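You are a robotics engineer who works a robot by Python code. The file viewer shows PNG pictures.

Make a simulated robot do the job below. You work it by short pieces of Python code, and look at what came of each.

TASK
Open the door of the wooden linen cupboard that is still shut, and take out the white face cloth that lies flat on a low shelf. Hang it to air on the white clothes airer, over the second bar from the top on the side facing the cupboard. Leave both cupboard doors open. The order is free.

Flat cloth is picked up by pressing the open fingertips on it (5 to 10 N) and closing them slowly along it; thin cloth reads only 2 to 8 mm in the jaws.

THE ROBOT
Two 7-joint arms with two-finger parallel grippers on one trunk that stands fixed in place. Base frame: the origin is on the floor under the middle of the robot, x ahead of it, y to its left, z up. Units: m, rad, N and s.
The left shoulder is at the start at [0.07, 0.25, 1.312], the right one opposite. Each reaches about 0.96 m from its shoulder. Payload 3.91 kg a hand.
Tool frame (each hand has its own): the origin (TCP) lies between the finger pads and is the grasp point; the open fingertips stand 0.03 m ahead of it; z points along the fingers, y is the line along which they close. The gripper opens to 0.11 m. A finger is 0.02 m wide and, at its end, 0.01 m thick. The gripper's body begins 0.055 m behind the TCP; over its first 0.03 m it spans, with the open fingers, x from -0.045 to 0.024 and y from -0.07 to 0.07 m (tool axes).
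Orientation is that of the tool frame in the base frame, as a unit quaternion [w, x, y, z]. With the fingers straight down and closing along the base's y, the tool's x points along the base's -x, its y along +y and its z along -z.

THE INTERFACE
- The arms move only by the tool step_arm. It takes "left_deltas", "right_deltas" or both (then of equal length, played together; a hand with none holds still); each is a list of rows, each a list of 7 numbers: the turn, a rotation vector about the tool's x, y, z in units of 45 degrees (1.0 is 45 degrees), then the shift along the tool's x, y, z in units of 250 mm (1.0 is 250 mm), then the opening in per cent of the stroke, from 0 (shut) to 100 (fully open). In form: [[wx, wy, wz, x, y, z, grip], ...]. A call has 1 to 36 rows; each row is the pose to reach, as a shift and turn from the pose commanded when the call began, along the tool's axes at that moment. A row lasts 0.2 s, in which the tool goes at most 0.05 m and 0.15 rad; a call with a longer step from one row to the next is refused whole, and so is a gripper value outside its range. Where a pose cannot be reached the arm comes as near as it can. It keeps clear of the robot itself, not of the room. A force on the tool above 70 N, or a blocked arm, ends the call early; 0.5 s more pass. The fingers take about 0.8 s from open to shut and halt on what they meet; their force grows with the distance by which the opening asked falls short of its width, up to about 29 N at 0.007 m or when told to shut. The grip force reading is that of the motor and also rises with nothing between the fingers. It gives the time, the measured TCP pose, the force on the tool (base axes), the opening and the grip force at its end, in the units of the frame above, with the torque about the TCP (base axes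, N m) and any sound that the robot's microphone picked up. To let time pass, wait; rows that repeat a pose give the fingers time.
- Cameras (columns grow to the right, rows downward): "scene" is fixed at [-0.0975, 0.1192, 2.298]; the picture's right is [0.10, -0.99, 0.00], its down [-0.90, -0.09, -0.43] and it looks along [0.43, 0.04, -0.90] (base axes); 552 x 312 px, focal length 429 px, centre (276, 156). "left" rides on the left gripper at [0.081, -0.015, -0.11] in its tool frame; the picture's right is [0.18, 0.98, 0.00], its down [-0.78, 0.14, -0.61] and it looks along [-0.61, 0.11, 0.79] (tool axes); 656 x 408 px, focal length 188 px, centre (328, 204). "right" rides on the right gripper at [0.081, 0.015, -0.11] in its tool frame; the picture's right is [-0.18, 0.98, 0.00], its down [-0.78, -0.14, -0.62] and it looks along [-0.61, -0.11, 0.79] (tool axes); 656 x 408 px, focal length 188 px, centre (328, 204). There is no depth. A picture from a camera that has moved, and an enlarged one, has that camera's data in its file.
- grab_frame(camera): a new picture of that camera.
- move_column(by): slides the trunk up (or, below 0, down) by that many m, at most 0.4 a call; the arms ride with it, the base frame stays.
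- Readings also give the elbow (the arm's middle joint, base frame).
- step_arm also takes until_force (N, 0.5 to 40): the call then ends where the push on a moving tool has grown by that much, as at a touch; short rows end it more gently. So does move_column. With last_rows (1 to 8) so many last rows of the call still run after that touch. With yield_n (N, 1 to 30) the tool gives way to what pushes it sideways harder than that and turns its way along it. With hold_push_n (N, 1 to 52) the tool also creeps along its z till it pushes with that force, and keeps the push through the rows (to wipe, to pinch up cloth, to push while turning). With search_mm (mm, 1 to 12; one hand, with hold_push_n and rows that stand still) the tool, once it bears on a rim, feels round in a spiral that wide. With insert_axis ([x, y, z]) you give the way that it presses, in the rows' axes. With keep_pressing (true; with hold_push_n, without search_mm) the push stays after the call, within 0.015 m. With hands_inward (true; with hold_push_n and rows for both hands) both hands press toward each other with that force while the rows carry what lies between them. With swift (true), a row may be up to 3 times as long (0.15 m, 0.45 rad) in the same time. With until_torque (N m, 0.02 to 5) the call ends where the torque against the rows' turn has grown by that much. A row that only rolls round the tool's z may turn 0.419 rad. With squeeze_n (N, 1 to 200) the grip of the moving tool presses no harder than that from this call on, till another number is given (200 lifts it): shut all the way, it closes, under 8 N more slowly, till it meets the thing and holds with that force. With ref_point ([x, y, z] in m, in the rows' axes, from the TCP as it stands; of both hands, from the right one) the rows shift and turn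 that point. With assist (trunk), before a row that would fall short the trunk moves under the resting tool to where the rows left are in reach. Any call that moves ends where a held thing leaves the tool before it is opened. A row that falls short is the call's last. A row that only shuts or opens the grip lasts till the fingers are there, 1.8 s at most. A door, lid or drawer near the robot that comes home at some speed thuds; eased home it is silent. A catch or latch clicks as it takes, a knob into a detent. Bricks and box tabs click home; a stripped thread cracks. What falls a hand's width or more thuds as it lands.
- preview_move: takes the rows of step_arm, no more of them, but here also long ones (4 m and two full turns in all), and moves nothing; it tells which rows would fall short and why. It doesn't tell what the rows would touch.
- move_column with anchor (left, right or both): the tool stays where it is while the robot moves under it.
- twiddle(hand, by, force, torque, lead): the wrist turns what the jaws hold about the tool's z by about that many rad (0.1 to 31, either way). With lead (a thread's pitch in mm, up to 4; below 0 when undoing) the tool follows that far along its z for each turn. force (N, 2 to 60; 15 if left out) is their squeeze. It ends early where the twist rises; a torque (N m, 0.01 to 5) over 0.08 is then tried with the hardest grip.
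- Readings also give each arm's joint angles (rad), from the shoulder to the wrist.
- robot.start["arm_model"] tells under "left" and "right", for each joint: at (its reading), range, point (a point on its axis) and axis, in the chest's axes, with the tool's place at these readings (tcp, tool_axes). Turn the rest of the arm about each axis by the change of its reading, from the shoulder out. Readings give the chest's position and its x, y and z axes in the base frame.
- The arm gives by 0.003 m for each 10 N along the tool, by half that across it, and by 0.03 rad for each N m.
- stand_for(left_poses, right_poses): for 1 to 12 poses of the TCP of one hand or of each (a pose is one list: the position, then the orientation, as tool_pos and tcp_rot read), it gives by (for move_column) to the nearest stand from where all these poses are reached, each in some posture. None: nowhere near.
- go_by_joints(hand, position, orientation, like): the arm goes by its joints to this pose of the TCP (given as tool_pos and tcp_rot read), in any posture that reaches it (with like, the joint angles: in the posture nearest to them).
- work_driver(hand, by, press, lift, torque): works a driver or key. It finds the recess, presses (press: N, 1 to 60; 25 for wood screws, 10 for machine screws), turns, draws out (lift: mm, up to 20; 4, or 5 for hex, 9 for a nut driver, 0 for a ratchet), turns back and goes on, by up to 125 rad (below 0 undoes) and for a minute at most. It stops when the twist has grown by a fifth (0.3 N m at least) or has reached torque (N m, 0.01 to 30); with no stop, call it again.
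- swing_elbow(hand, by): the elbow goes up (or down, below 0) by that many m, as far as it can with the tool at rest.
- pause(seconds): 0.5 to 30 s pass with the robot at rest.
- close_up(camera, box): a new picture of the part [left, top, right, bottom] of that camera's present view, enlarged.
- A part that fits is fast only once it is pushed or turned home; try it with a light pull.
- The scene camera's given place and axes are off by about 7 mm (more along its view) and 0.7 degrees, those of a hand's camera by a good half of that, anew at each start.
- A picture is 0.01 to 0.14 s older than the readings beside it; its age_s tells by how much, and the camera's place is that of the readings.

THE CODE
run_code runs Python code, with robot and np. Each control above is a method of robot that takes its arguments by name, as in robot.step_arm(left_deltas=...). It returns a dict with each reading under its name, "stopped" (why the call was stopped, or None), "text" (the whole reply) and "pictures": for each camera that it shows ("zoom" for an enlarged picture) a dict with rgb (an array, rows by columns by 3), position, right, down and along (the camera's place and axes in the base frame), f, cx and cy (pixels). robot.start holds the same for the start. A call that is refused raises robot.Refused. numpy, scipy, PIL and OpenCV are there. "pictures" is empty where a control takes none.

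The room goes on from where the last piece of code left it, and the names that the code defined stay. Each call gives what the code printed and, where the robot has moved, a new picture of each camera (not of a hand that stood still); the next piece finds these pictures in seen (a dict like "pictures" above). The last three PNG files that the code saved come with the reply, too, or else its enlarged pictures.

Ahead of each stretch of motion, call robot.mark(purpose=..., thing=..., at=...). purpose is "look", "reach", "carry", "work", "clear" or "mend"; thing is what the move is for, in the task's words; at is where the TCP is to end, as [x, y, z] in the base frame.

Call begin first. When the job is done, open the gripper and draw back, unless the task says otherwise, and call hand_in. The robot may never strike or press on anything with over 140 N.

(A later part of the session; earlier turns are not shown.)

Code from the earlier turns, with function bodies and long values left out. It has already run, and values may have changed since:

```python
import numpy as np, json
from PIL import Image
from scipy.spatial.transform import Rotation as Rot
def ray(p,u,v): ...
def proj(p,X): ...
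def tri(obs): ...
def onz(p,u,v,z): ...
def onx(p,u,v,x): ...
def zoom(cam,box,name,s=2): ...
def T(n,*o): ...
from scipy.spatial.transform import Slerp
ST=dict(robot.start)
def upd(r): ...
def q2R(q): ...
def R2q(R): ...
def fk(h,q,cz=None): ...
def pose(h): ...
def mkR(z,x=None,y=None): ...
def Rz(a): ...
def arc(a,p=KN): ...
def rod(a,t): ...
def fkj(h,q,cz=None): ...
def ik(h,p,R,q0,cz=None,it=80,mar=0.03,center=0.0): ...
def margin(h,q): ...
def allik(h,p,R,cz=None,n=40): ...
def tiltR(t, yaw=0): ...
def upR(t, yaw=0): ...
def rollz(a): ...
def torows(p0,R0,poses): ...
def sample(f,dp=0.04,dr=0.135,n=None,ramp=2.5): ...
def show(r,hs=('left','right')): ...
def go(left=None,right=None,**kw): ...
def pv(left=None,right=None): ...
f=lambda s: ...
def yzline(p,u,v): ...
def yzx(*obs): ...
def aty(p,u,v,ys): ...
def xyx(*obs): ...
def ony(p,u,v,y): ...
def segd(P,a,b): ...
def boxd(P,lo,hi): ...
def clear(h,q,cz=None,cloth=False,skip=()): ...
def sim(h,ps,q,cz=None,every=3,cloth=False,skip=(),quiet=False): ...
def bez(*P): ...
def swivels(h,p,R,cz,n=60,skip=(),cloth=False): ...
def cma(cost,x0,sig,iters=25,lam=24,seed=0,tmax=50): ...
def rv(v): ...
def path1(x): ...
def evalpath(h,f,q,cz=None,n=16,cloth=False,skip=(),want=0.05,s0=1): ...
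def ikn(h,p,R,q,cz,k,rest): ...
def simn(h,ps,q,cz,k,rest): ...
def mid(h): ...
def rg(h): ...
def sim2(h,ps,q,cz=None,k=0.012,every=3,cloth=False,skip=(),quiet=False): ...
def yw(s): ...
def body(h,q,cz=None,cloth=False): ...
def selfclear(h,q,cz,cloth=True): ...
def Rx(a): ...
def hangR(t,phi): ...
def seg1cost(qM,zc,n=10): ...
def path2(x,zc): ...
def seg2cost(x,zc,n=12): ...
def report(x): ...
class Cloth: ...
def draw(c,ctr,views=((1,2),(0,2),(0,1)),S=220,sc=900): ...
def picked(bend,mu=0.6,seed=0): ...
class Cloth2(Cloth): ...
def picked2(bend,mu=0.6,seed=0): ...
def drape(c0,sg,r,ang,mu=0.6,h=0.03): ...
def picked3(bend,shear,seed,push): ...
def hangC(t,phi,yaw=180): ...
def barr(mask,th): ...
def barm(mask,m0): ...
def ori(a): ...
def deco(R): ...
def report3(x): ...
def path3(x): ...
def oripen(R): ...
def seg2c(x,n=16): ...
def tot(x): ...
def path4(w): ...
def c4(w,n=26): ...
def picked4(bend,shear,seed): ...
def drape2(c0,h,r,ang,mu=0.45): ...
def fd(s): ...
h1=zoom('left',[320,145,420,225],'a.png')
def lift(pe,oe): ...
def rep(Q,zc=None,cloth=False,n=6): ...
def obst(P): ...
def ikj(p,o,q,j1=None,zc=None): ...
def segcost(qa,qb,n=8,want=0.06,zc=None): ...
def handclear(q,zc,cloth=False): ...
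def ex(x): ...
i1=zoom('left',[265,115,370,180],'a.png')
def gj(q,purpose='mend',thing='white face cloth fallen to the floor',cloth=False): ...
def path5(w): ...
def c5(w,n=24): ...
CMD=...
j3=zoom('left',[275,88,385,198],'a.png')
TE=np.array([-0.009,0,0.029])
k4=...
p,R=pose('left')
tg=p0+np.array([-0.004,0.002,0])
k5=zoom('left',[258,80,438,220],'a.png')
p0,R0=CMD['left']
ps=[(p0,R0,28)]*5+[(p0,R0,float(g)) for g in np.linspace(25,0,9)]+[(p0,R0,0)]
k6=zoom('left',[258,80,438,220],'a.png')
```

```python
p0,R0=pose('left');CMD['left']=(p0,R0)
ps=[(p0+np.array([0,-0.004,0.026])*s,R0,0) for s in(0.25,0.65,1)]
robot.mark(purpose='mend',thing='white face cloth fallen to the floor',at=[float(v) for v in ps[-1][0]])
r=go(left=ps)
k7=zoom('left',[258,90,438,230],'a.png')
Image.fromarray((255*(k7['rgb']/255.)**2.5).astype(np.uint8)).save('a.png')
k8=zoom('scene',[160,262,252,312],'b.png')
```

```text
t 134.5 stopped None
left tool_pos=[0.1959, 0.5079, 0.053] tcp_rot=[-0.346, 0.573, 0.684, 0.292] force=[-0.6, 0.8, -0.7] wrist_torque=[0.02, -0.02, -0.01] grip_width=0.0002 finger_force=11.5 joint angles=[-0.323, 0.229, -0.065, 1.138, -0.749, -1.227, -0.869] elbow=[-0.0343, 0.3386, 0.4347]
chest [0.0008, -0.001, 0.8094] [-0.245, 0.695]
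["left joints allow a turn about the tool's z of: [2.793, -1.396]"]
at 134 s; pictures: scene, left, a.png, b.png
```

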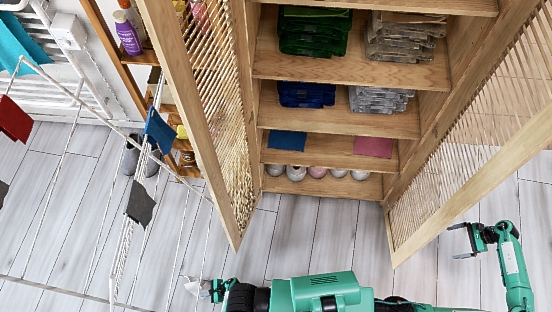

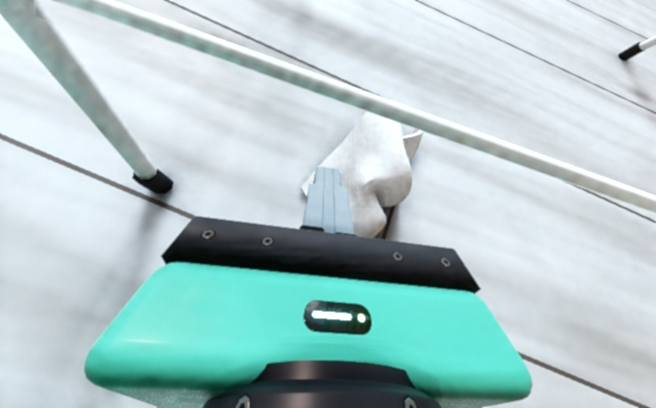

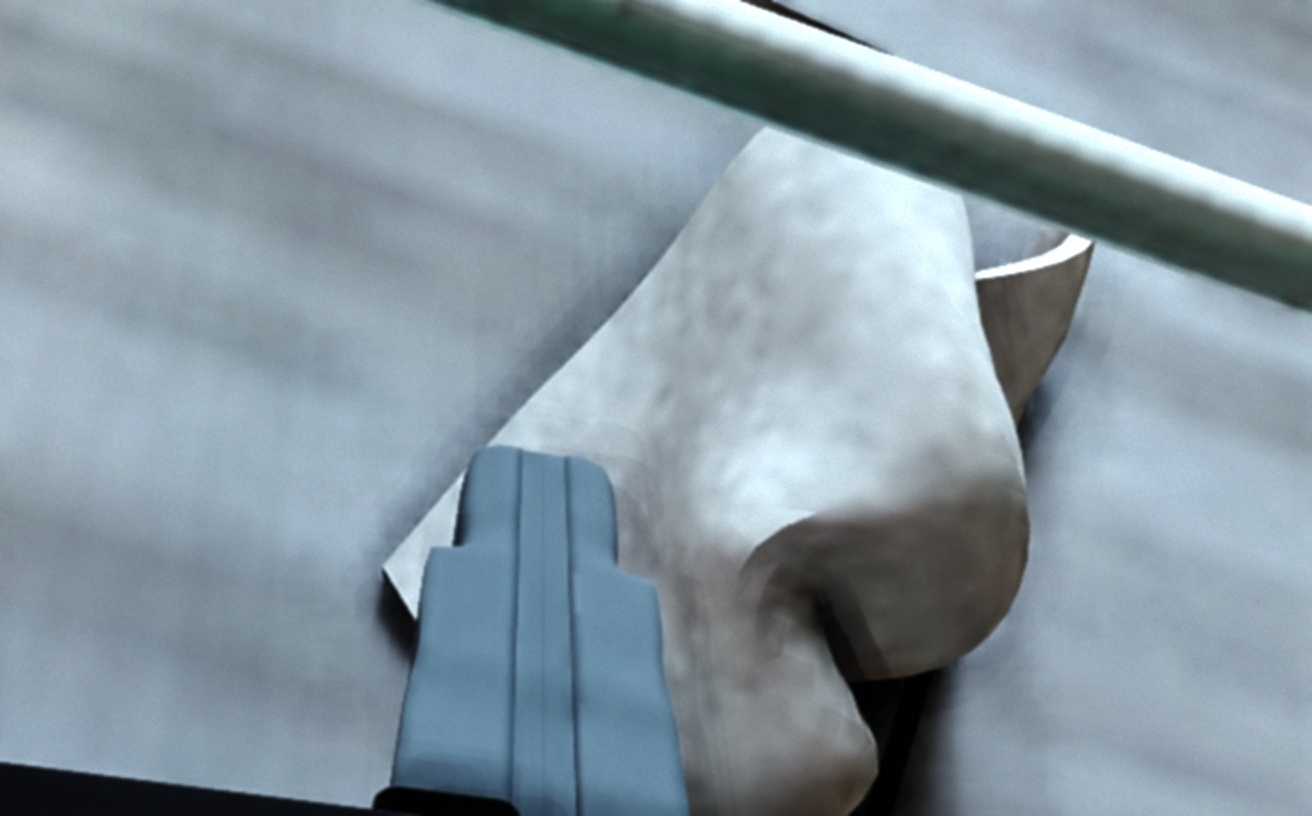

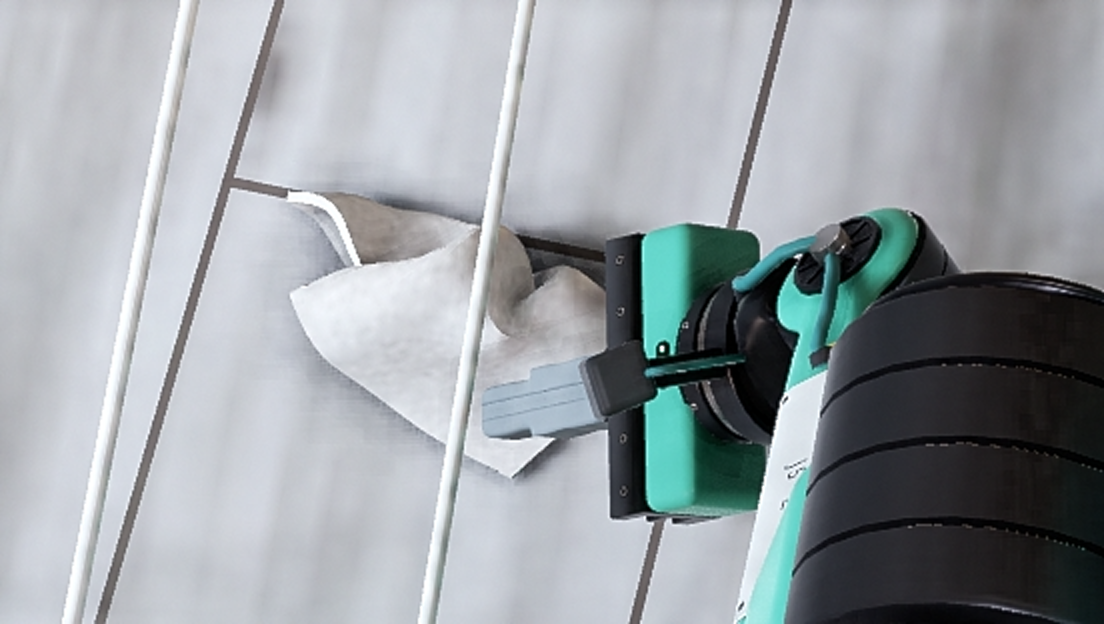

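```python
c_=onz(k7,383,571,0.005);print('corner',c_,'dimple',onz(k7,765,580,0.04))
p0,R0=CMD['left'];RF=ori([100,0,52]);dy=RF[:,1]*np.sign(RF[0,1]);print(dy)
CF=np.array([c_[0],c_[1],0.005])+dy*(0.010+0.027);PF=CF-RF@TE;print(CF,PF)
sl=Slerp([0,1],Rot.from_matrix([R0,RF]))
up=np.array([PF[0],PF[1]-0.004,0.068])
ps=[(p0+(up-p0)*s,sl(s).as_matrix(),g) for s,g in((0.4,8),(0.8,25),(1,42),(1,49))]
ps+=[(np.array([PF[0],PF[1]-0.002,0.058]),RF,49),(np.array([PF[0],PF[1],0.046]),RF,49),(np.array([PF[0],PF[1],0.04]),RF,49)]
print(sim2('left',ps+[(PF,RF,49)],ST['left_joint angles'],k=0,quiet=True))
robot.mark(purpose='mend',thing='white face cloth fallen to the floor',at=[float(v) for v in PF])
r=go(left=ps)
ps=[(np.array([PF[0],PF[1],z]),RF,49) for z in np.arange(0.038,0.0179,-0.002)]
r=go(left=ps,until_force=4)
k9=zoom('left',[248,80,448,230],'a.png')
Image.fromarray((255*(k9['rgb']/255.)**2.5).astype(np.uint8)).save('a.png')
```

```text
corner [0.169 0.527 0.005] dimple [0.225 0.532 0.04 ]
[0.985 0.174 0.   ]
[0.206 0.534 0.005] [0.209 0.517 0.03 ]
(array([-0.24 ,  0.23 , -0.068,  1.002, -0.73 , -1.158, -0.856]), (0.037, 'cam', 'bars'), np.float64(0.0001725496004887002))
t 136.3 stopped None
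left tool_pos=[0.2082, 0.5148, 0.0369] tcp_rot=[-0.334, 0.578, 0.689, 0.283] force=[0.4, 1.1, 5.8] wrist_torque=[0.15, -0.2, 0.05] grip_width=0.0544 finger_force=0.5 joint angles=[-0.267, 0.234, -0.065, 1.052, -0.723, -1.171, -0.866] elbow=[-0.0146, 0.3446, 0.4282]
chest [0.0007, -0.0014, 0.8095] [-0.245, 0.695]
["left joints allow a turn about the tool's z of: [2.618, -1.745]"]
t 137.4 stopped stopped in row 3 (left hand): the force on the tool changed by as much as was asked; the commanded pose now lies on the row's line, as far along as the tool got
left tool_pos=[0.2081, 0.5149, 0.037] tcp_rot=[-0.334, 0.577, 0.689, 0.285] force=[0.0, 0.7, 5.1] wrist_torque=[0.13, -0.18, -0.04] grip_width=0.0544 finger_force=0.2 joint angles=[-0.269, 0.234, -0.065, 1.052, -0.724, -1.171, -0.862] elbow=[-0.0146, 0.3446, 0.4282]
chest [0.0007, -0.0013, 0.8094] [-0.245, 0.695]
["left joints allow a turn about the tool's z of: [2.618, -1.745]", "stopped in row 3 (left hand): the force on the tool changed by as much as was asked; the commanded pose now lies on the row's line, as far along as the tool got"]
at 137 s; pictures: scene, left, a.png
```

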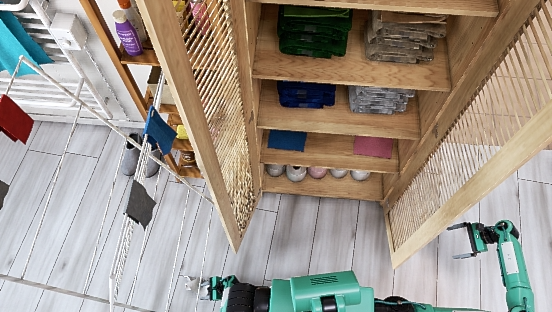

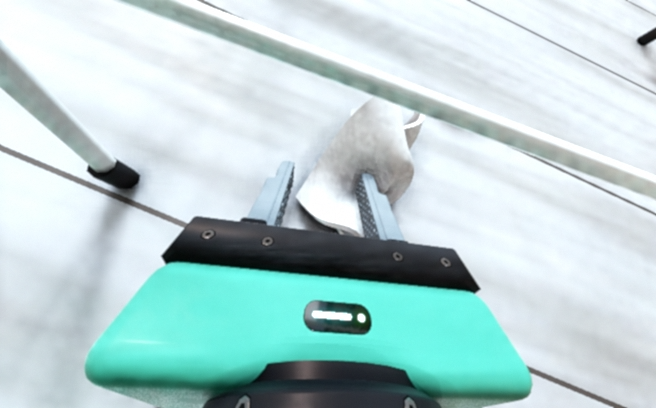

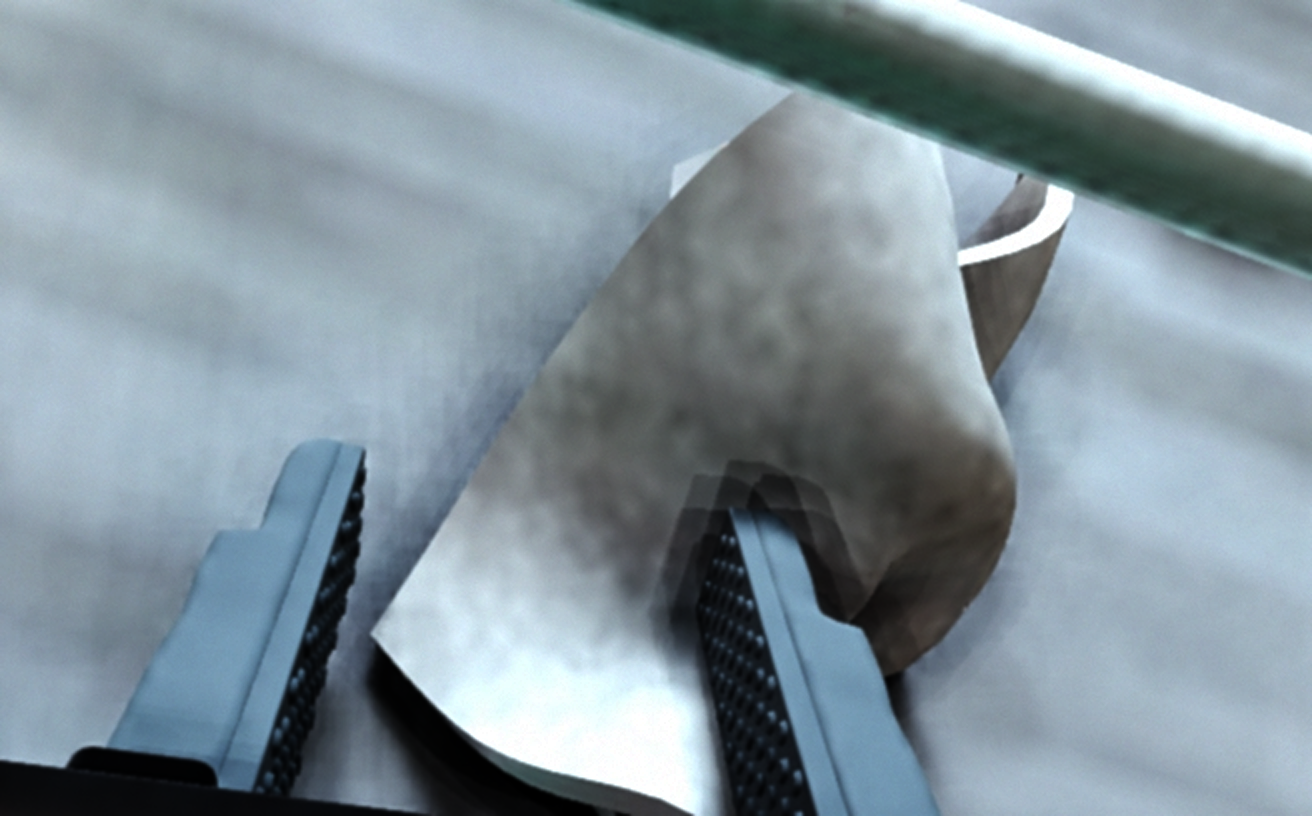

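```python
k10=zoom('scene',[160,262,252,312],'b.png')
p,R=pose('left')
for z in(0.005,0.015,0.025):print(z,onz(k9,373,636,z),onz(k9,500,762,z))
for y in(-0.0272,0.0272):
    e_=p+R@[-0.009,y,0.029];print(e_,proj(k9,e_),proj(k10,e_))
print(proj(k8,[0.169,0.527,0.005]))
for z in(0.005,0.015,0.025):print(z,proj(k10,onz(k9,373,636,z)))
```

```text
0.005 [0.182 0.519 0.005] [0.208 0.505 0.005]
0.015 [0.183 0.517 0.015] [0.208 0.504 0.015]
0.025 [0.184 0.514 0.025] [0.207 0.502 0.025]
[0.179 0.527 0.012] [367.208 570.882] [507.645 383.35 ]
[0.232 0.537 0.012] [695.634 620.086] [507.725 252.748]
[507.05  408.684]
0.005 [530.452 379.006]
0.015 [533.355 373.723]
0.025 [536.281 368.399]
at 137 s; pictures: b.png
```

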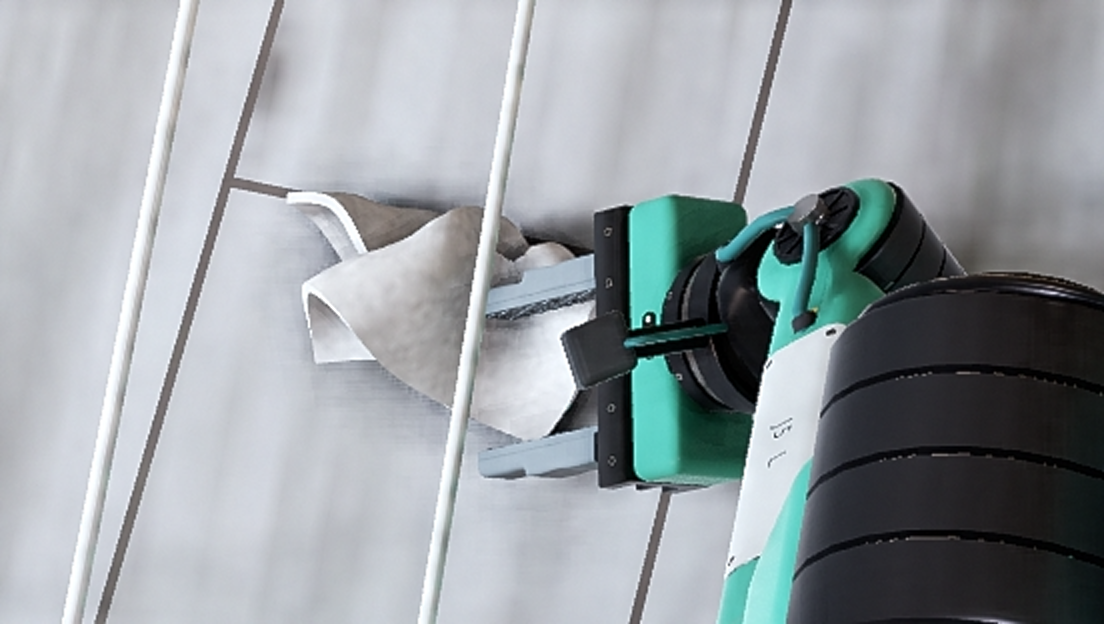

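```python
p0,R0=pose('left');CMD['left']=(p0,R0)
ps=[(p0,R0,49)]*3+[(p0+dy*0.016*(1-g/49),R0,float(g)) for g in np.linspace(45,0,12)]+[(p0+dy*0.016,R0,0)]
robot.mark(purpose='mend',thing='white face cloth fallen to the floor',at=[float(v) for v in ps[-1][0]])
r=go(left=ps,hold_push_n=7.5,insert_axis=[float(v) for v in R0.T@np.array([0,0,-1.])])
k11=zoom('left',[248,80,448,230],'a.png')
Image.fromarray((255*(k11['rgb']/255.)**2.5).astype(np.uint8)).save('a.png')
k12=zoom('scene',[160,262,252,312],'b.png')
```

```text
t 140.9 stopped None
left tool_pos=[0.2217, 0.5172, 0.033] tcp_rot=[-0.335, 0.578, 0.69, 0.277] force=[-4.2, -0.8, 7.1] wrist_torque=[0.12, 0.07, 0.08] grip_width=0.0001 finger_force=0.0 joint angles=[-0.227, 0.234, -0.066, 1.011, -0.712, -1.166, -0.876] elbow=[0.0013, 0.3423, 0.4264]
chest [0.0007, -0.0014, 0.8094] [-0.245, 0.695]
["left joints allow a turn about the tool's z of: [2.618, -2.094]"]
at 141 s; pictures: scene, left, a.png, b.png
```

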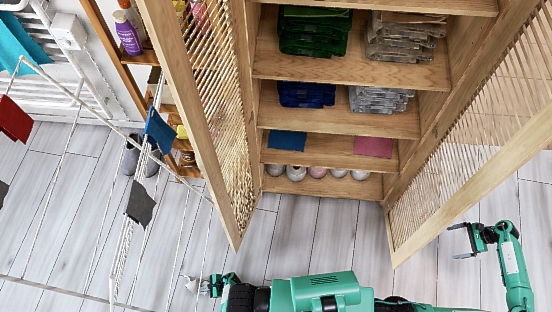

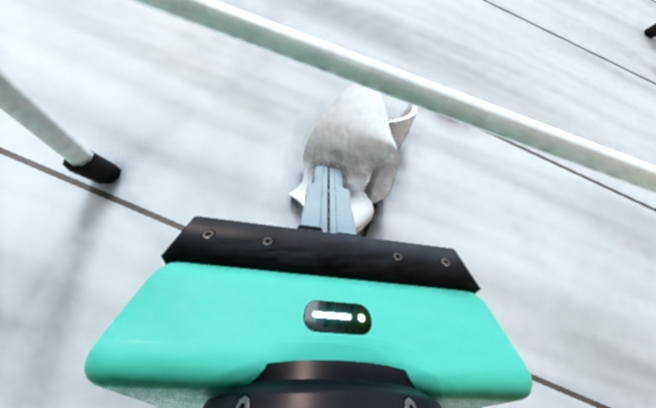

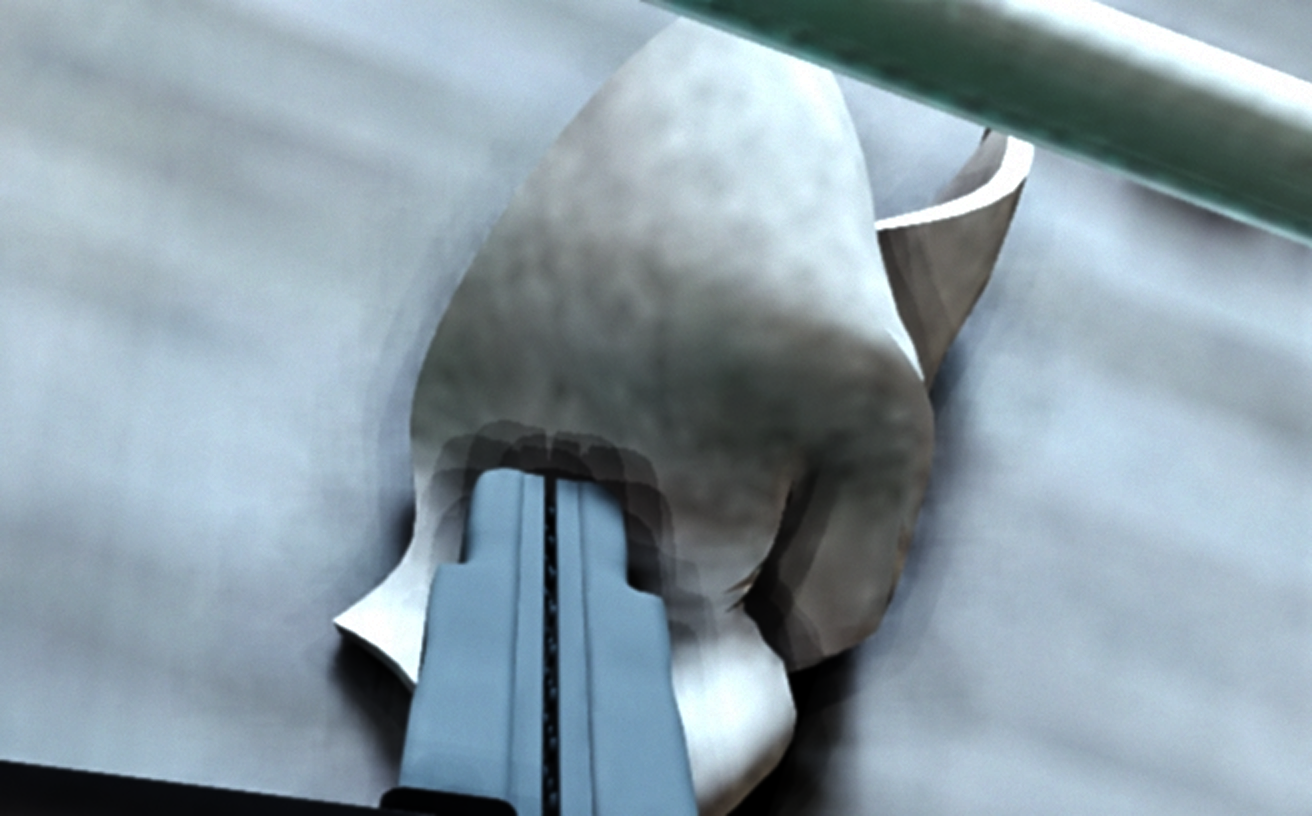

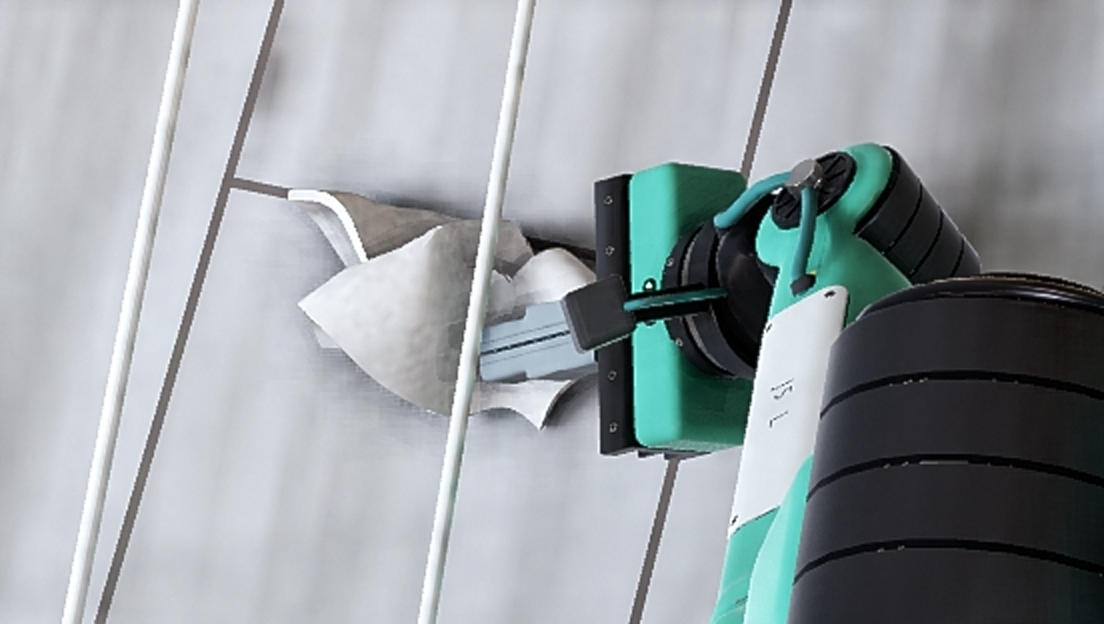

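```python
p0,R0=pose('left');CMD['left']=(p0,R0)
pe=np.array([0.262,0.45,0.19]);Re=ori([90,0,50]);sl=Slerp([0,1],Rot.from_matrix([R0,Re]))
B=bez(p0,p0+[0,-0.002,0.05],[0.235,0.44,0.06],[0.255,0.435,0.13],pe)
ps=sample(lambda s:(B(s),sl(s).as_matrix(),28*max(0,(s-0.3)/0.7)),dp=0.028,ramp=2)
q,w,e=sim2('left',ps,ST['left_joint angles'],k=0,every=1)
t=pv(left=ps)
if 'short' not in t and w[0]>0.015:
    robot.mark(purpose='mend',thing='white face cloth fallen to the floor',at=[float(v) for v in pe])
    r=go(left=ps)
    l1=zoom('left',[262,90,372,190],'a.png')
    Image.fromarray((255*(l1['rgb']/255.)**2.5).astype(np.uint8)).save('a.png')
    l2=zoom('scene',[160,262,252,312],'b.png')
```

```text
0 [0.222 0.516 0.04 ] [-0.24  0.24 -0.07  1.04 -0.7  -1.18 -0.9 ] el [-0.006  0.342  0.427] 0.0001 (0.044, 'cam', 'bars')
1 [0.224 0.506 0.057] [-0.28  0.23 -0.07  1.15 -0.7  -1.22 -0.94] el [-0.022  0.341  0.431] 0.0 (0.051, 'body', 'bars')
2 [0.23  0.484 0.072] [-0.31  0.22 -0.09  1.24 -0.71 -1.26 -0.98] el [-0.035  0.336  0.432] 0.0 (0.054, 'finger', 'bars')
3 [0.237 0.464 0.089] [-0.34  0.21 -0.1   1.32 -0.72 -1.31 -1.01] el [-0.044  0.33   0.434] 0.0 (0.054, 'fore', 'base')
4 [0.245 0.45  0.111] [-0.36  0.21 -0.12  1.42 -0.72 -1.35 -1.06] el [-0.053  0.329  0.436] 0.0 (0.056, 'finger', 'bars')
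5 [0.253 0.444 0.137] [-0.39  0.21 -0.12  1.52 -0.71 -1.39 -1.12] el [-0.062  0.332  0.44 ] 0.0 (0.058, 'finger', 'bars')
6 [0.258 0.445 0.163] [-0.41  0.23 -0.11  1.61 -0.7  -1.43 -1.18] el [-0.071  0.339  0.445] 0.0 (0.063, 'finger', 'bars')
7 [0.261 0.448 0.183] [-0.43  0.25 -0.1   1.68 -0.68 -1.45 -1.22] el [-0.077  0.345  0.449] 0.0 (0.063, 'body', 'ldoor')
8 [0.262 0.45  0.19 ] [-0.44  0.25 -0.1   1.7  -0.67 -1.46 -1.23] el [-0.079  0.347  0.45 ] 0.0001 (0.063, 'body', 'ldoor')
every row is in reach
t 143.5 stopped None
left tool_pos=[0.263, 0.4519, 0.1881] tcp_rot=[-0.299, 0.642, 0.64, 0.3] force=[0.8, -0.1, -0.2] wrist_torque=[-0.02, 0.02, -0.01] grip_width=0.0303 finger_force=0.0 joint angles=[-0.443, 0.262, -0.105, 1.703, -0.668, -1.457, -1.223] elbow=[-0.0795, 0.3513, 0.4509]
chest [0.0008, -0.001, 0.8094] [-0.245, 0.695]
["left joints allow a turn about the tool's z of: [3.142, -1.92]"]
at 144 s; pictures: scene, left, a.png, b.png
```

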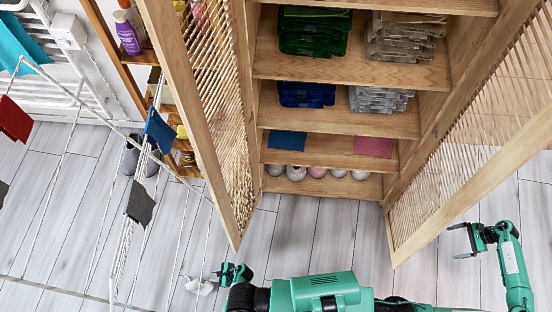

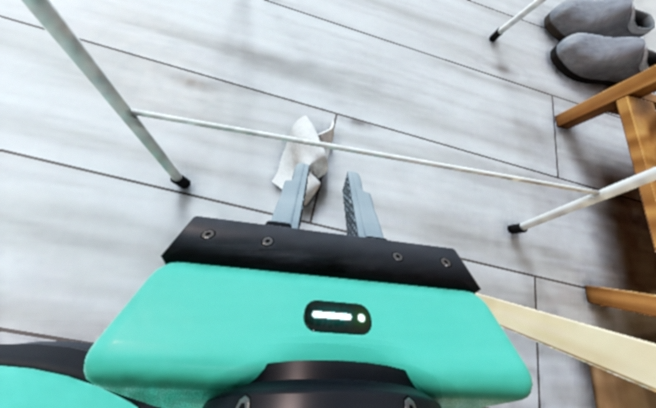

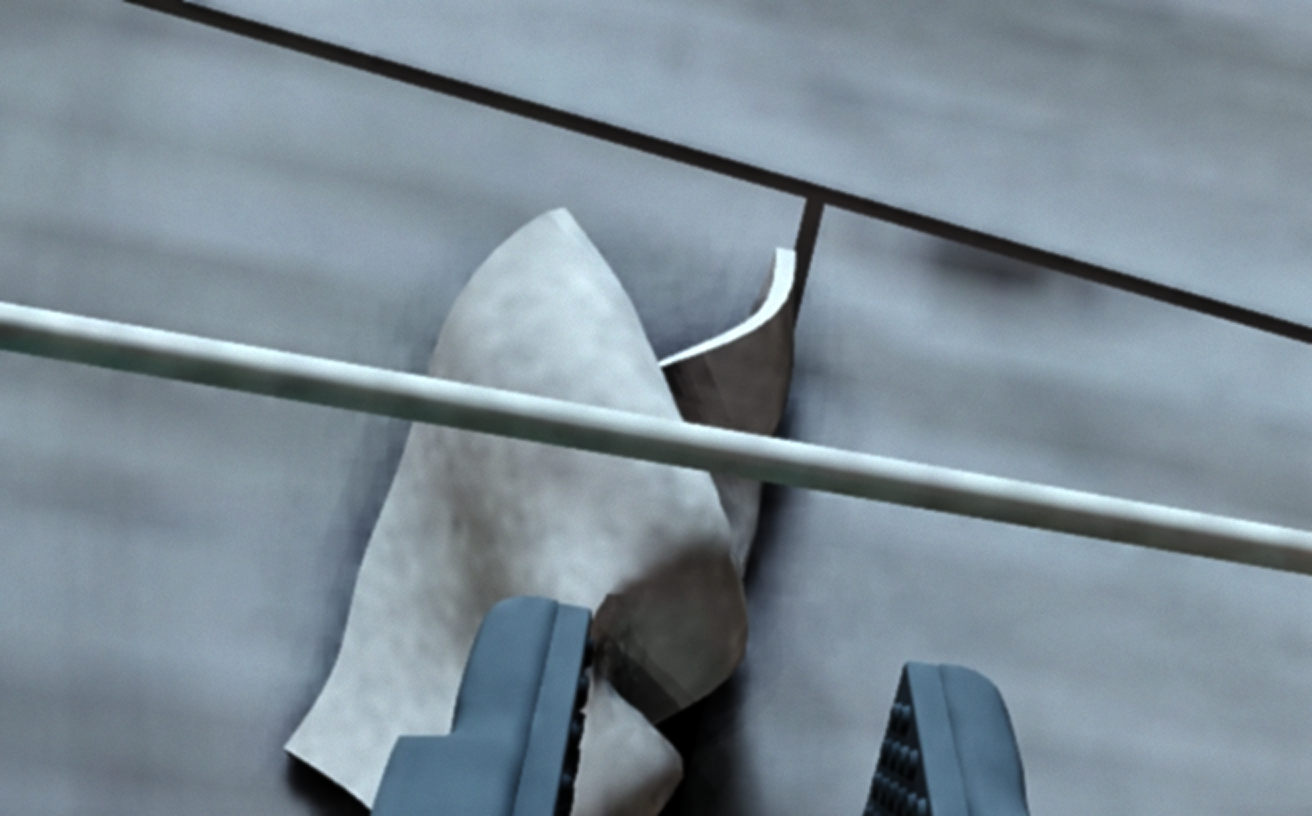

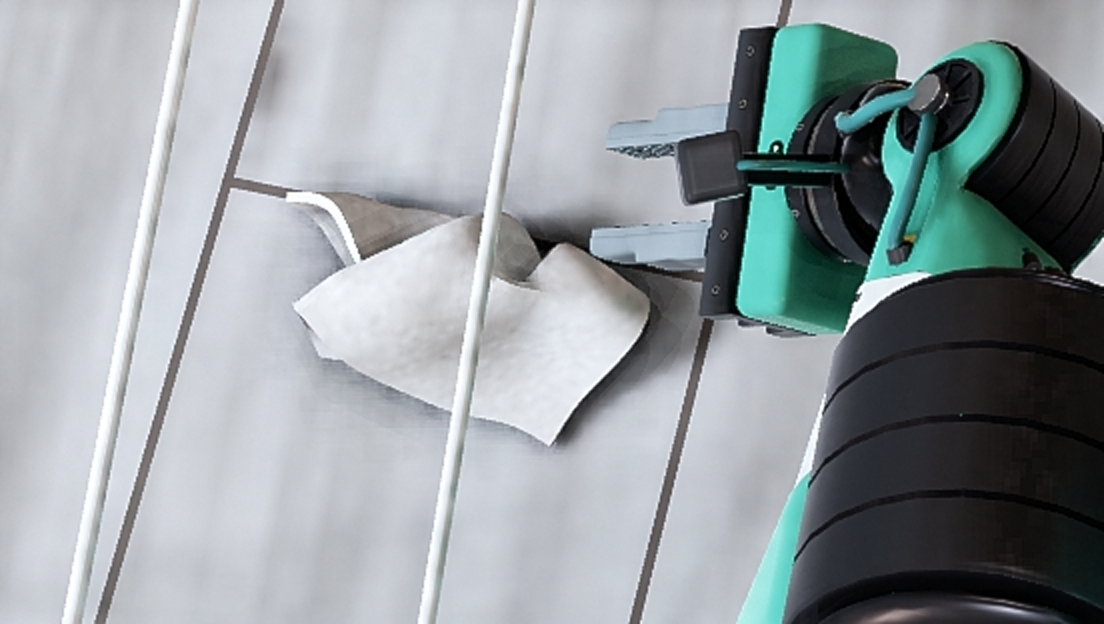

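```python
T('tip',(l1,786,250),(k11,1018,142),(i1,762,462),(h1,780,523))
T('tip2',(l1,786,250),(i1,762,462))
def curve(pa,A,pb,Bc):
    Bc=np.array(Bc,float);Bd=np.vstack([Bc[i]+(Bc[i+1]-Bc[i])*t for i in range(len(Bc)-1) for t in np.linspace(0,1,20)])
    for u,v in A:
        res=[tri([(pa,u,v),(pb,*b)]) for b in Bd];k=int(np.argmin([r_[1][0] for r_ in res]));print((u,v),res[k][0],round(res[k][1][0],4))
curve(l1,[(785,280),(770,308),(740,332),(700,350),(662,366)],i1,[(762,462),(735,465),(720,458),(705,442),(690,424)])
T('fold',(l1,562,209),(l2,292,305))
print('floor edge',onz(l1,793,370,0.002),onz(l1,770,480,0.002),onz(l1,745,580,0.002))
for t_ in(12,20):
    for zc in(0.81,):
        print(t_,zc);R_=ori([90,0,t_]);swivels('left',np.array([0.275,0.628,0.008])-R_@[0,0,0.03],R_,zc,n=30)
```

```text
tip [0.277 0.644 0.018] [0.002 0.    0.002 0.001]
tip2 [0.277 0.643 0.018] [0.002 0.002]
(785, 280) [0.274 0.621 0.039] 0.0
(770, 308) [0.272 0.619 0.031] 0.0001
(740, 332) [0.266 0.614 0.028] 0.0
(700, 350) [0.258 0.608 0.028] 0.0
(662, 366) [0.253 0.606 0.023] 0.0025
fold [0.212 0.627 0.029] [0.014 0.014]
floor edge [0.281 0.624 0.002] [0.279 0.595 0.002] [0.276 0.57  0.002]
12 0.81
   [ 0.72  0.82 -2.42  0.93  1.02 -0.14 -0.49] el [0.24  0.534 0.589] (-0.001, 'fore', 'bars')
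   [ 0.47  0.92 -1.83  0.93  1.07 -0.32 -0.94] el [0.177 0.557 0.58 ] (-0.01, 'fore', 'bars')
   [-0.14  0.38  0.34  0.93  0.27 -0.88 -2.04] el [0.034 0.406 0.443] (0.023, 'body', 'bars')
   [ 0.13  0.09  1.13  0.93 -0.22 -0.89 -2.59] el [0.126 0.305 0.419] (0.023, 'body', 'bars')
   [ 0.65  0.15  2.24  0.93 -0.82 -0.59  2.97] el [0.294 0.326 0.49 ] (0.023, 'body', 'bars')
   [ 0.2   0.92 -1.28  0.93 -2.19  0.47  1.97] el [0.123 0.557 0.56 ] (-0.009, 'fore', 'bars')
   [0.2  0.06 1.29 0.93 2.83 0.86 0.45] el [0.153 0.295 0.422] (0.023, 'body', 'bars')
   [0.51 0.07 1.92 0.93 2.48 0.71 0.03] el [0.255 0.298 0.461] (0.023, 'body', 'bars')
   [ 0.65  0.16  2.26  0.93  2.31  0.59 -0.18] el [0.296 0.328 0.492] (0.023, 'body', 'bars')
   [ 0.75  0.26  2.53  0.93  2.18  0.47 -0.37] el [0.316 0.364 0.52 ] (0.007, 'elbow', 'ldoor')
20 0.81
   [ 0.75  0.76 -2.54  0.97  0.68 -0.3  -0.04] el [0.258 0.517 0.583] (0.007, 'hand', 'bars')
   [ 0.51  0.89 -1.93  0.97  0.71 -0.45 -0.52] el [0.19  0.549 0.576] (0.007, 'hand', 'bars')
   [ 0.29  0.91 -1.47  0.97  0.66 -0.54 -0.77] el [0.142 0.553 0.561] (0.007, 'hand', 'bars')
   [ 0.15  0.89 -1.19  0.97  0.6  -0.6  -0.91] el [0.114 0.548 0.548] (0.007, 'hand', 'bars')
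   [-0.11  0.74 -0.54  0.97  0.43 -0.72 -1.27] el [0.052 0.511 0.508] (0.007, 'hand', 'bars')
   [ 0.09  0.05  1.07  0.97 -0.32 -0.77 -2.44] el [0.113 0.286 0.415] (0.007, 'hand', 'bars')
   [ 0.62  0.07  2.17  0.97 -0.71 -0.46  2.97] el [0.288 0.294 0.48 ] (0.007, 'hand', 'bars')
   [ 0.64  0.84 -2.23  0.97 -2.42  0.38  2.82] el [0.224 0.538 0.581] (0.007, 'hand', 'bars')
   [-0.01  0.82 -0.82  0.97 -2.63  0.67  2.03] el [0.077 0.532 0.527] (0.007, 'hand', 'bars')
   [-0.14  0.68 -0.38  0.97 -2.77  0.75  1.77] el [0.04  0.494 0.495] (0.007, 'hand', 'bars')
   [0.1  0.04 1.08 0.97 2.81 0.77 0.69] el [0.115 0.285 0.415] (0.007, 'hand', 'bars')
   [ 0.75  0.2   2.51  0.97  2.43  0.33 -0.55] el [0.32  0.34  0.514] (0.007, 'hand', 'bars')
at 144 s; pictures: none, as the robot has not moved
```

```python
TG=np.array([0.276,0.632,0.004]);RG=ori([90,0,7]);PG=TG-RG@[0,0,0.03];PGH=PG+[0,0,0.05]
p0,R0=CMD['left'];o0=deco(R0);tp0=p0+R0@[0,0,0.03]
def path6(w):
    B=bez(tp0,[0.268,w[0],w[1]],[0.274,w[2],w[3]],TG+[0,0,0.05]);O=bez(o0,[90,0,w[4]],[90,0,w[5]],[90,0,7])
    def f(s):
        R=ori(O(s));return B(s)-R@[0,0,0.03],R,28
    return f
qq0=np.array(ST['left_joint angles'])
def c6(w):
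    f=path6(w);q=qq0;pen=0
    for s in np.linspace(0,1,15)[1:]:
        p,R,g=f(s);q,e,pts=ik('left',p,R,q,None,it=6,mar=0.02);pen+=max(0,0.045-clear('left',q)[0])**2*1000+e*50
    return pen
b=cma(c6,[0.57,0.2,0.65,0.15,55,20],[.02,.02,.02,.02,8,8],iters=25,lam=16,tmax=25);print(b)
ps=sample(path6(b[1]),dp=0.025,dr=0.1);print(len(ps))
q,w,e=sim2('left',ps+[(PG,RG,28)],qq0,k=0,every=1);print(w)
t=pv(left=ps+[(PG,RG,28)]);psg=ps
```

```text
(np.float64(1.900360470840578), array([ 0.467,  0.181,  0.609,  0.229, 76.421, 84.638]))
18
0 [0.262 0.449 0.19 ] [-0.43  0.25 -0.11  1.69 -0.69 -1.47 -1.22] el [-0.078  0.349  0.45 ] 0.0001 (0.063, 'body', 'ldoor')
1 [0.263 0.449 0.19 ] [-0.42  0.25 -0.13  1.67 -0.76 -1.49 -1.19] el [-0.073  0.346  0.447] 0.0 (0.062, 'body', 'ldoor')
2 [0.265 0.453 0.192] [-0.4   0.24 -0.16  1.61 -0.85 -1.53 -1.15] el [-0.066  0.344  0.444] 0.0 (0.06, 'body', 'ldoor')
3 [0.267 0.467 0.194] [-0.38  0.26 -0.17  1.56 -0.93 -1.55 -1.11] el [-0.058  0.348  0.442] 0.0 (0.059, 'body', 'ldoor')
4 [0.269 0.492 0.195] [-0.37  0.28 -0.16  1.52 -0.94 -1.54 -1.1 ] el [-0.053  0.359  0.443] 0.0 (0.054, 'finger', 'bars')
5 [0.271 0.516 0.193] [-0.37  0.31 -0.12  1.51 -0.89 -1.49 -1.11] el [-0.051  0.371  0.447] 0.0 (0.047, 'finger', 'bars')
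6 [0.272 0.54  0.186] [-0.37  0.35 -0.08  1.51 -0.79 -1.42 -1.14] el [-0.052  0.384  0.452] 0.0 (0.044, 'finger', 'bars')
7 [0.273 0.558 0.178] [-0.38  0.37 -0.04  1.51 -0.66 -1.35 -1.19] el [-0.053  0.396  0.457] 0.0 (0.044, 'finger', 'bars')
8 [0.274 0.571 0.168] [-0.39  0.4   0.    1.51 -0.54 -1.28 -1.24] el [-0.053  0.405  0.461] 0.0 (0.044, 'finger', 'bars')
9 [0.274 0.582 0.159] [-0.39  0.42  0.04  1.5  -0.41 -1.22 -1.29] el [-0.052  0.414  0.465] 0.0 (0.043, 'cam', 'bars')
10 [0.275 0.591 0.149] [-0.38  0.45  0.06  1.47 -0.28 -1.17 -1.36] el [-0.05   0.424  0.468] 0.0 (0.037, 'cam', 'bars')
11 [0.275 0.6   0.139] [-0.38  0.47  0.09  1.44 -0.14 -1.12 -1.42] el [-0.046  0.433  0.472] 0.0 (0.039, 'body', 'bars')
12 [0.275 0.607 0.128] [-0.37  0.5   0.1   1.39  0.01 -1.07 -1.5 ] el [-0.04   0.443  0.476] 0.0 (0.036, 'body', 'bars')
13 [0.275 0.613 0.117] [-0.35  0.52  0.11  1.34  0.15 -1.03 -1.59] el [-0.032  0.452  0.479] 0.0 (0.036, 'body', 'bars')
14 [0.276 0.619 0.105] [-0.32  0.55  0.12  1.27  0.31 -1.   -1.68] el [-0.023  0.461  0.481] 0.0 (0.026, 'wrist', 'bars')
15 [0.276 0.624 0.094] [-0.29  0.57  0.12  1.18  0.46 -0.97 -1.8 ] el [-0.01   0.468  0.483] 0.0 (0.013, 'fore', 'bars')
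16 [0.276 0.627 0.086] [-0.26  0.58  0.12  1.12  0.55 -0.96 -1.88] el [-0.001  0.471  0.483] 0.0 (0.005, 'fore', 'bars')
17 [0.276 0.628 0.084] [-0.26  0.58  0.12  1.1   0.58 -0.96 -1.9 ] el [0.002 0.472 0.483] 0.0002 (0.003, 'fore', 'bars')
18 [0.276 0.628 0.034] [-0.13  0.54  0.07  0.85  0.59 -0.83 -1.99] el [0.042 0.456 0.468] 0.0001 (0.026, 'fore', 'bars')
(0.003, 'fore', 'bars')
every row is in reach
at 144 s; pictures: scene
```

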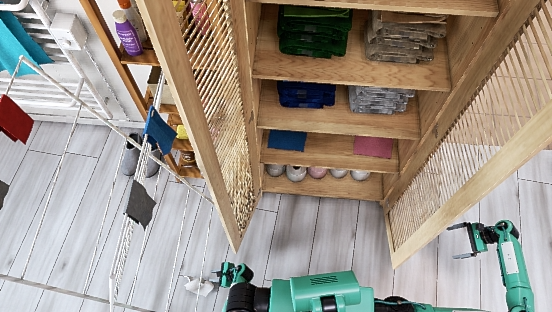

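```python
def path6(w):
    B=bez(tp0,[0.268,w[0],w[1]],[0.274,w[2],w[3]],TG+[0,0,0.04]);O=bez(o0,[90,0,w[4]],[90,0,w[5]],[90,0,10])
    def f(s):
        R=ori(O(s));return B(s)-R@[0,0,0.03],R,28
    return f
res={}
for zc in(0.74,0.69,0.64):
    q=qq0
    for z in np.linspace(0.81,zc,6):q,e,pts=ik('left',*fkj('left',qq0)[:2],q,z)
    qs=q
    def c6(w):
        f=path6(w);q=qs;pen=0.0005*(abs(w[4]-50)+abs(w[5]-30))
        for s in np.linspace(0,1,13)[1:]**0.7:
            p,R,g=f(s);q,e,pts=ik('left',p,R,q,zc,it=6,mar=0.02);pen+=max(0,0.045-clear('left',q,zc)[0])**2*1000+e*50
        return pen
    b=cma(c6,[0.54,0.2,0.64,0.18,60,50],[.02,.02,.02,.02,8,8],iters=20,lam=14,tmax=15)
    ps=sample(path6(b[1]),dp=0.025,dr=0.1);res[zc]=b[1]
    print(zc,b,qs,clear('left',qs,zc),sim2('left',ps+[(PG,RG,28)],qs,zc,k=0,quiet=zc!=0.69,every=2))
```

```text
0.74 (np.float64(0.8345106630202324), array([ 0.452,  0.206,  0.643,  0.196, 93.647, 55.59 ])) [-0.496  0.288 -0.072  1.923 -0.637 -1.582 -1.335] (0.066, 'body', 'ldoor') (array([-0.287,  0.557,  0.197,  1.178,  0.549, -1.031, -1.923]), (0.025, 'fore', 'bars'), np.float64(0.00012954144591267113))
0 [0.262 0.45  0.19 ] [-0.51  0.3  -0.06  2.06 -0.64 -1.69 -1.41] el [-0.101  0.368  0.346] 0.0001 (0.063, 'body', 'ldoor')
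2 [0.263 0.448 0.193] [-0.48  0.3  -0.13  2.   -0.81 -1.73 -1.37] el [-0.094  0.367  0.343] 0.0 (0.062, 'body', 'ldoor')
4 [0.265 0.455 0.197] [-0.46  0.31 -0.18  1.92 -0.99 -1.77 -1.32] el [-0.084  0.37   0.34 ] 0.0 (0.049, 'fore', 'base')
6 [0.269 0.494 0.199] [-0.46  0.37 -0.14  1.87 -0.98 -1.74 -1.3 ] el [-0.08   0.391  0.346] 0.0 (0.058, 'finger', 'bars')
8 [0.271 0.532 0.19 ] [-0.49  0.41 -0.02  1.91 -0.73 -1.63 -1.35] el [-0.087  0.409  0.357] 0.0 (0.045, 'finger', 'bars')
10 [0.273 0.559 0.177] [-0.5   0.44  0.1   1.92 -0.48 -1.53 -1.41] el [-0.09   0.422  0.365] 0.0 (0.043, 'finger', 'bars')
12 [0.274 0.581 0.159] [-0.51  0.47  0.2   1.88 -0.22 -1.44 -1.49] el [-0.089  0.435  0.371] 0.0 (0.037, 'cam', 'bars')
14 [0.275 0.6   0.136] [-0.5   0.5   0.27  1.8   0.03 -1.37 -1.59] el [-0.084  0.448  0.376] 0.0 (0.04, 'body', 'bars')
16 [0.275 0.616 0.107] [-0.47  0.54  0.32  1.67  0.28 -1.3  -1.71] el [-0.071  0.459  0.378] 0.0 (0.033, 'body', 'bars')
18 [0.276 0.626 0.078] [-0.43  0.56  0.34  1.53  0.47 -1.25 -1.83] el [-0.055  0.467  0.377] 0.0 (0.031, 'fore', 'tubes')
20 [0.276 0.628 0.034] [-0.36  0.55  0.3   1.36  0.53 -1.17 -1.92] el [-0.034  0.463  0.367] 0.0 (0.024, 'fore', 'tubes')
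0.69 (np.float64(0.6758597244434358), array([  0.472,   0.213,   0.618,   0.204, 111.294,  50.728])) [-0.517  0.306 -0.047  2.066 -0.618 -1.675 -1.415] (0.066, 'body', 'ldoor') (array([-0.359,  0.548,  0.303,  1.359,  0.533, -1.168, -1.918]), (0.024, 'fore', 'tubes'), np.float64(0.00012229741286789292))
0.64 (np.float64(0.9806652423610781), array([  0.602,   0.254,   0.538,   0.204, 155.227,  33.157])) [-0.521  0.326 -0.021  2.199 -0.602 -1.774 -1.498] (0.066, 'body', 'ldoor') (array([-0.397,  0.517,  0.419,  1.513,  0.511, -1.311, -1.944]), (0.016, 'fore', 'tubes'), np.float64(9.405233888699019e-05))
at 144 s; pictures: none, as the robot has not moved
```

```python
robot.mark(purpose='mend',thing='white face cloth fallen to the floor',at=[float(v) for v in ST['left_tool_pos']])
r=upd(robot.move_column(by=-0.095,anchor='left'));show(r,['left']);CMD={h:pose(h) for h in('left','right')}
p0,R0=CMD['left'];o0=deco(R0);tp0=p0+R0@[0,0,0.03]
ps=sample(path6([0.49,0.20,0.63,0.19,80,48]),dp=0.025,dr=0.1)
q,w,e=sim2('left',ps+[(PG,RG,28)],ST['left_joint angles'],k=0,every=2);print(w)
t=pv(left=ps+[(PG,RG,28)])
if 'short' not in t and w[0]>0.022:
    robot.mark(purpose='mend',thing='white face cloth fallen to the floor',at=[float(v) for v in ps[-1][0]])
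    r=go(left=ps)
    l3=zoom('left',[238,90,418,240],'a.png')
    Image.fromarray((255*(l3['rgb']/255.)**2.5).astype(np.uint8)).save('a.png')
```

```text
t 145.6 stopped None
left tool_pos=[0.2621, 0.4524, 0.1895] tcp_rot=[-0.299, 0.642, 0.64, 0.3] force=[-0.8, -0.4, -0.1] wrist_torque=[0.02, -0.03, 0.01] grip_width=0.0303 finger_force=0.0 joint angles=[-0.51, 0.293, -0.056, 1.998, -0.63, -1.625, -1.379] elbow=[-0.1043, 0.3629, 0.3701]
chest [-0.0002, -0.0025, 0.7152] [-0.15, 0.79]
[]
0 [0.262 0.453 0.19 ] [-0.5   0.29 -0.06  1.98 -0.65 -1.63 -1.38] el [-0.099  0.363  0.369] 0.0001 (0.063, 'body', 'ldoor')
2 [0.265 0.467 0.196] [-0.48  0.31 -0.1   1.93 -0.8  -1.66 -1.34] el [-0.091  0.369  0.367] 0.0 (0.061, 'body', 'ldoor')
4 [0.269 0.516 0.195] [-0.48  0.37 -0.01  1.9  -0.69 -1.59 -1.35] el [-0.09   0.393  0.376] 0.0 (0.047, 'finger', 'bars')
6 [0.272 0.559 0.179] [-0.5   0.43  0.12  1.87 -0.41 -1.47 -1.43] el [-0.089  0.416  0.387] 0.0 (0.044, 'finger', 'bars')
8 [0.274 0.589 0.155] [-0.49  0.47  0.21  1.79 -0.14 -1.37 -1.52] el [-0.084  0.434  0.394] 0.0 (0.029, 'cam', 'bars')
10 [0.275 0.61  0.126] [-0.47  0.51  0.27  1.67  0.13 -1.28 -1.64] el [-0.073  0.449  0.398] 0.0 (0.039, 'body', 'bars')
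12 [0.276 0.624 0.09 ] [-0.42  0.55  0.3   1.51  0.38 -1.21 -1.79] el [-0.054  0.461  0.398] 0.0 (0.031, 'wrist', 'bars')
14 [0.276 0.627 0.074] [-0.39  0.56  0.3   1.42  0.48 -1.18 -1.86] el [-0.044  0.464  0.397] 0.0001 (0.031, 'fore', 'bars')
15 [0.276 0.628 0.034] [-0.32  0.54  0.27  1.27  0.53 -1.11 -1.93] el [-0.022  0.46   0.387] 0.0 (0.033, 'fore', 'tubes')
(0.029, 'cam', 'bars')
every row is in reach
t 149.1 stopped None
left tool_pos=[0.2754, 0.6269, 0.0715] tcp_rot=[-0.06, 0.704, 0.705, 0.061] force=[1.0, 0.7, -0.1] wrist_torque=[-0.02, 0.0, 0.01] grip_width=0.0303 finger_force=0.0 joint angles=[-0.403, 0.56, 0.295, 1.436, 0.494, -1.173, -1.848] elbow=[-0.0433, 0.468, 0.3999]
chest [0.0016, -0.0002, 0.7136] [-0.15, 0.79]
["left joints allow a turn about the tool's z of: [1.745, -1.571]"]
at 149 s; pictures: scene, right, left, a.png
```

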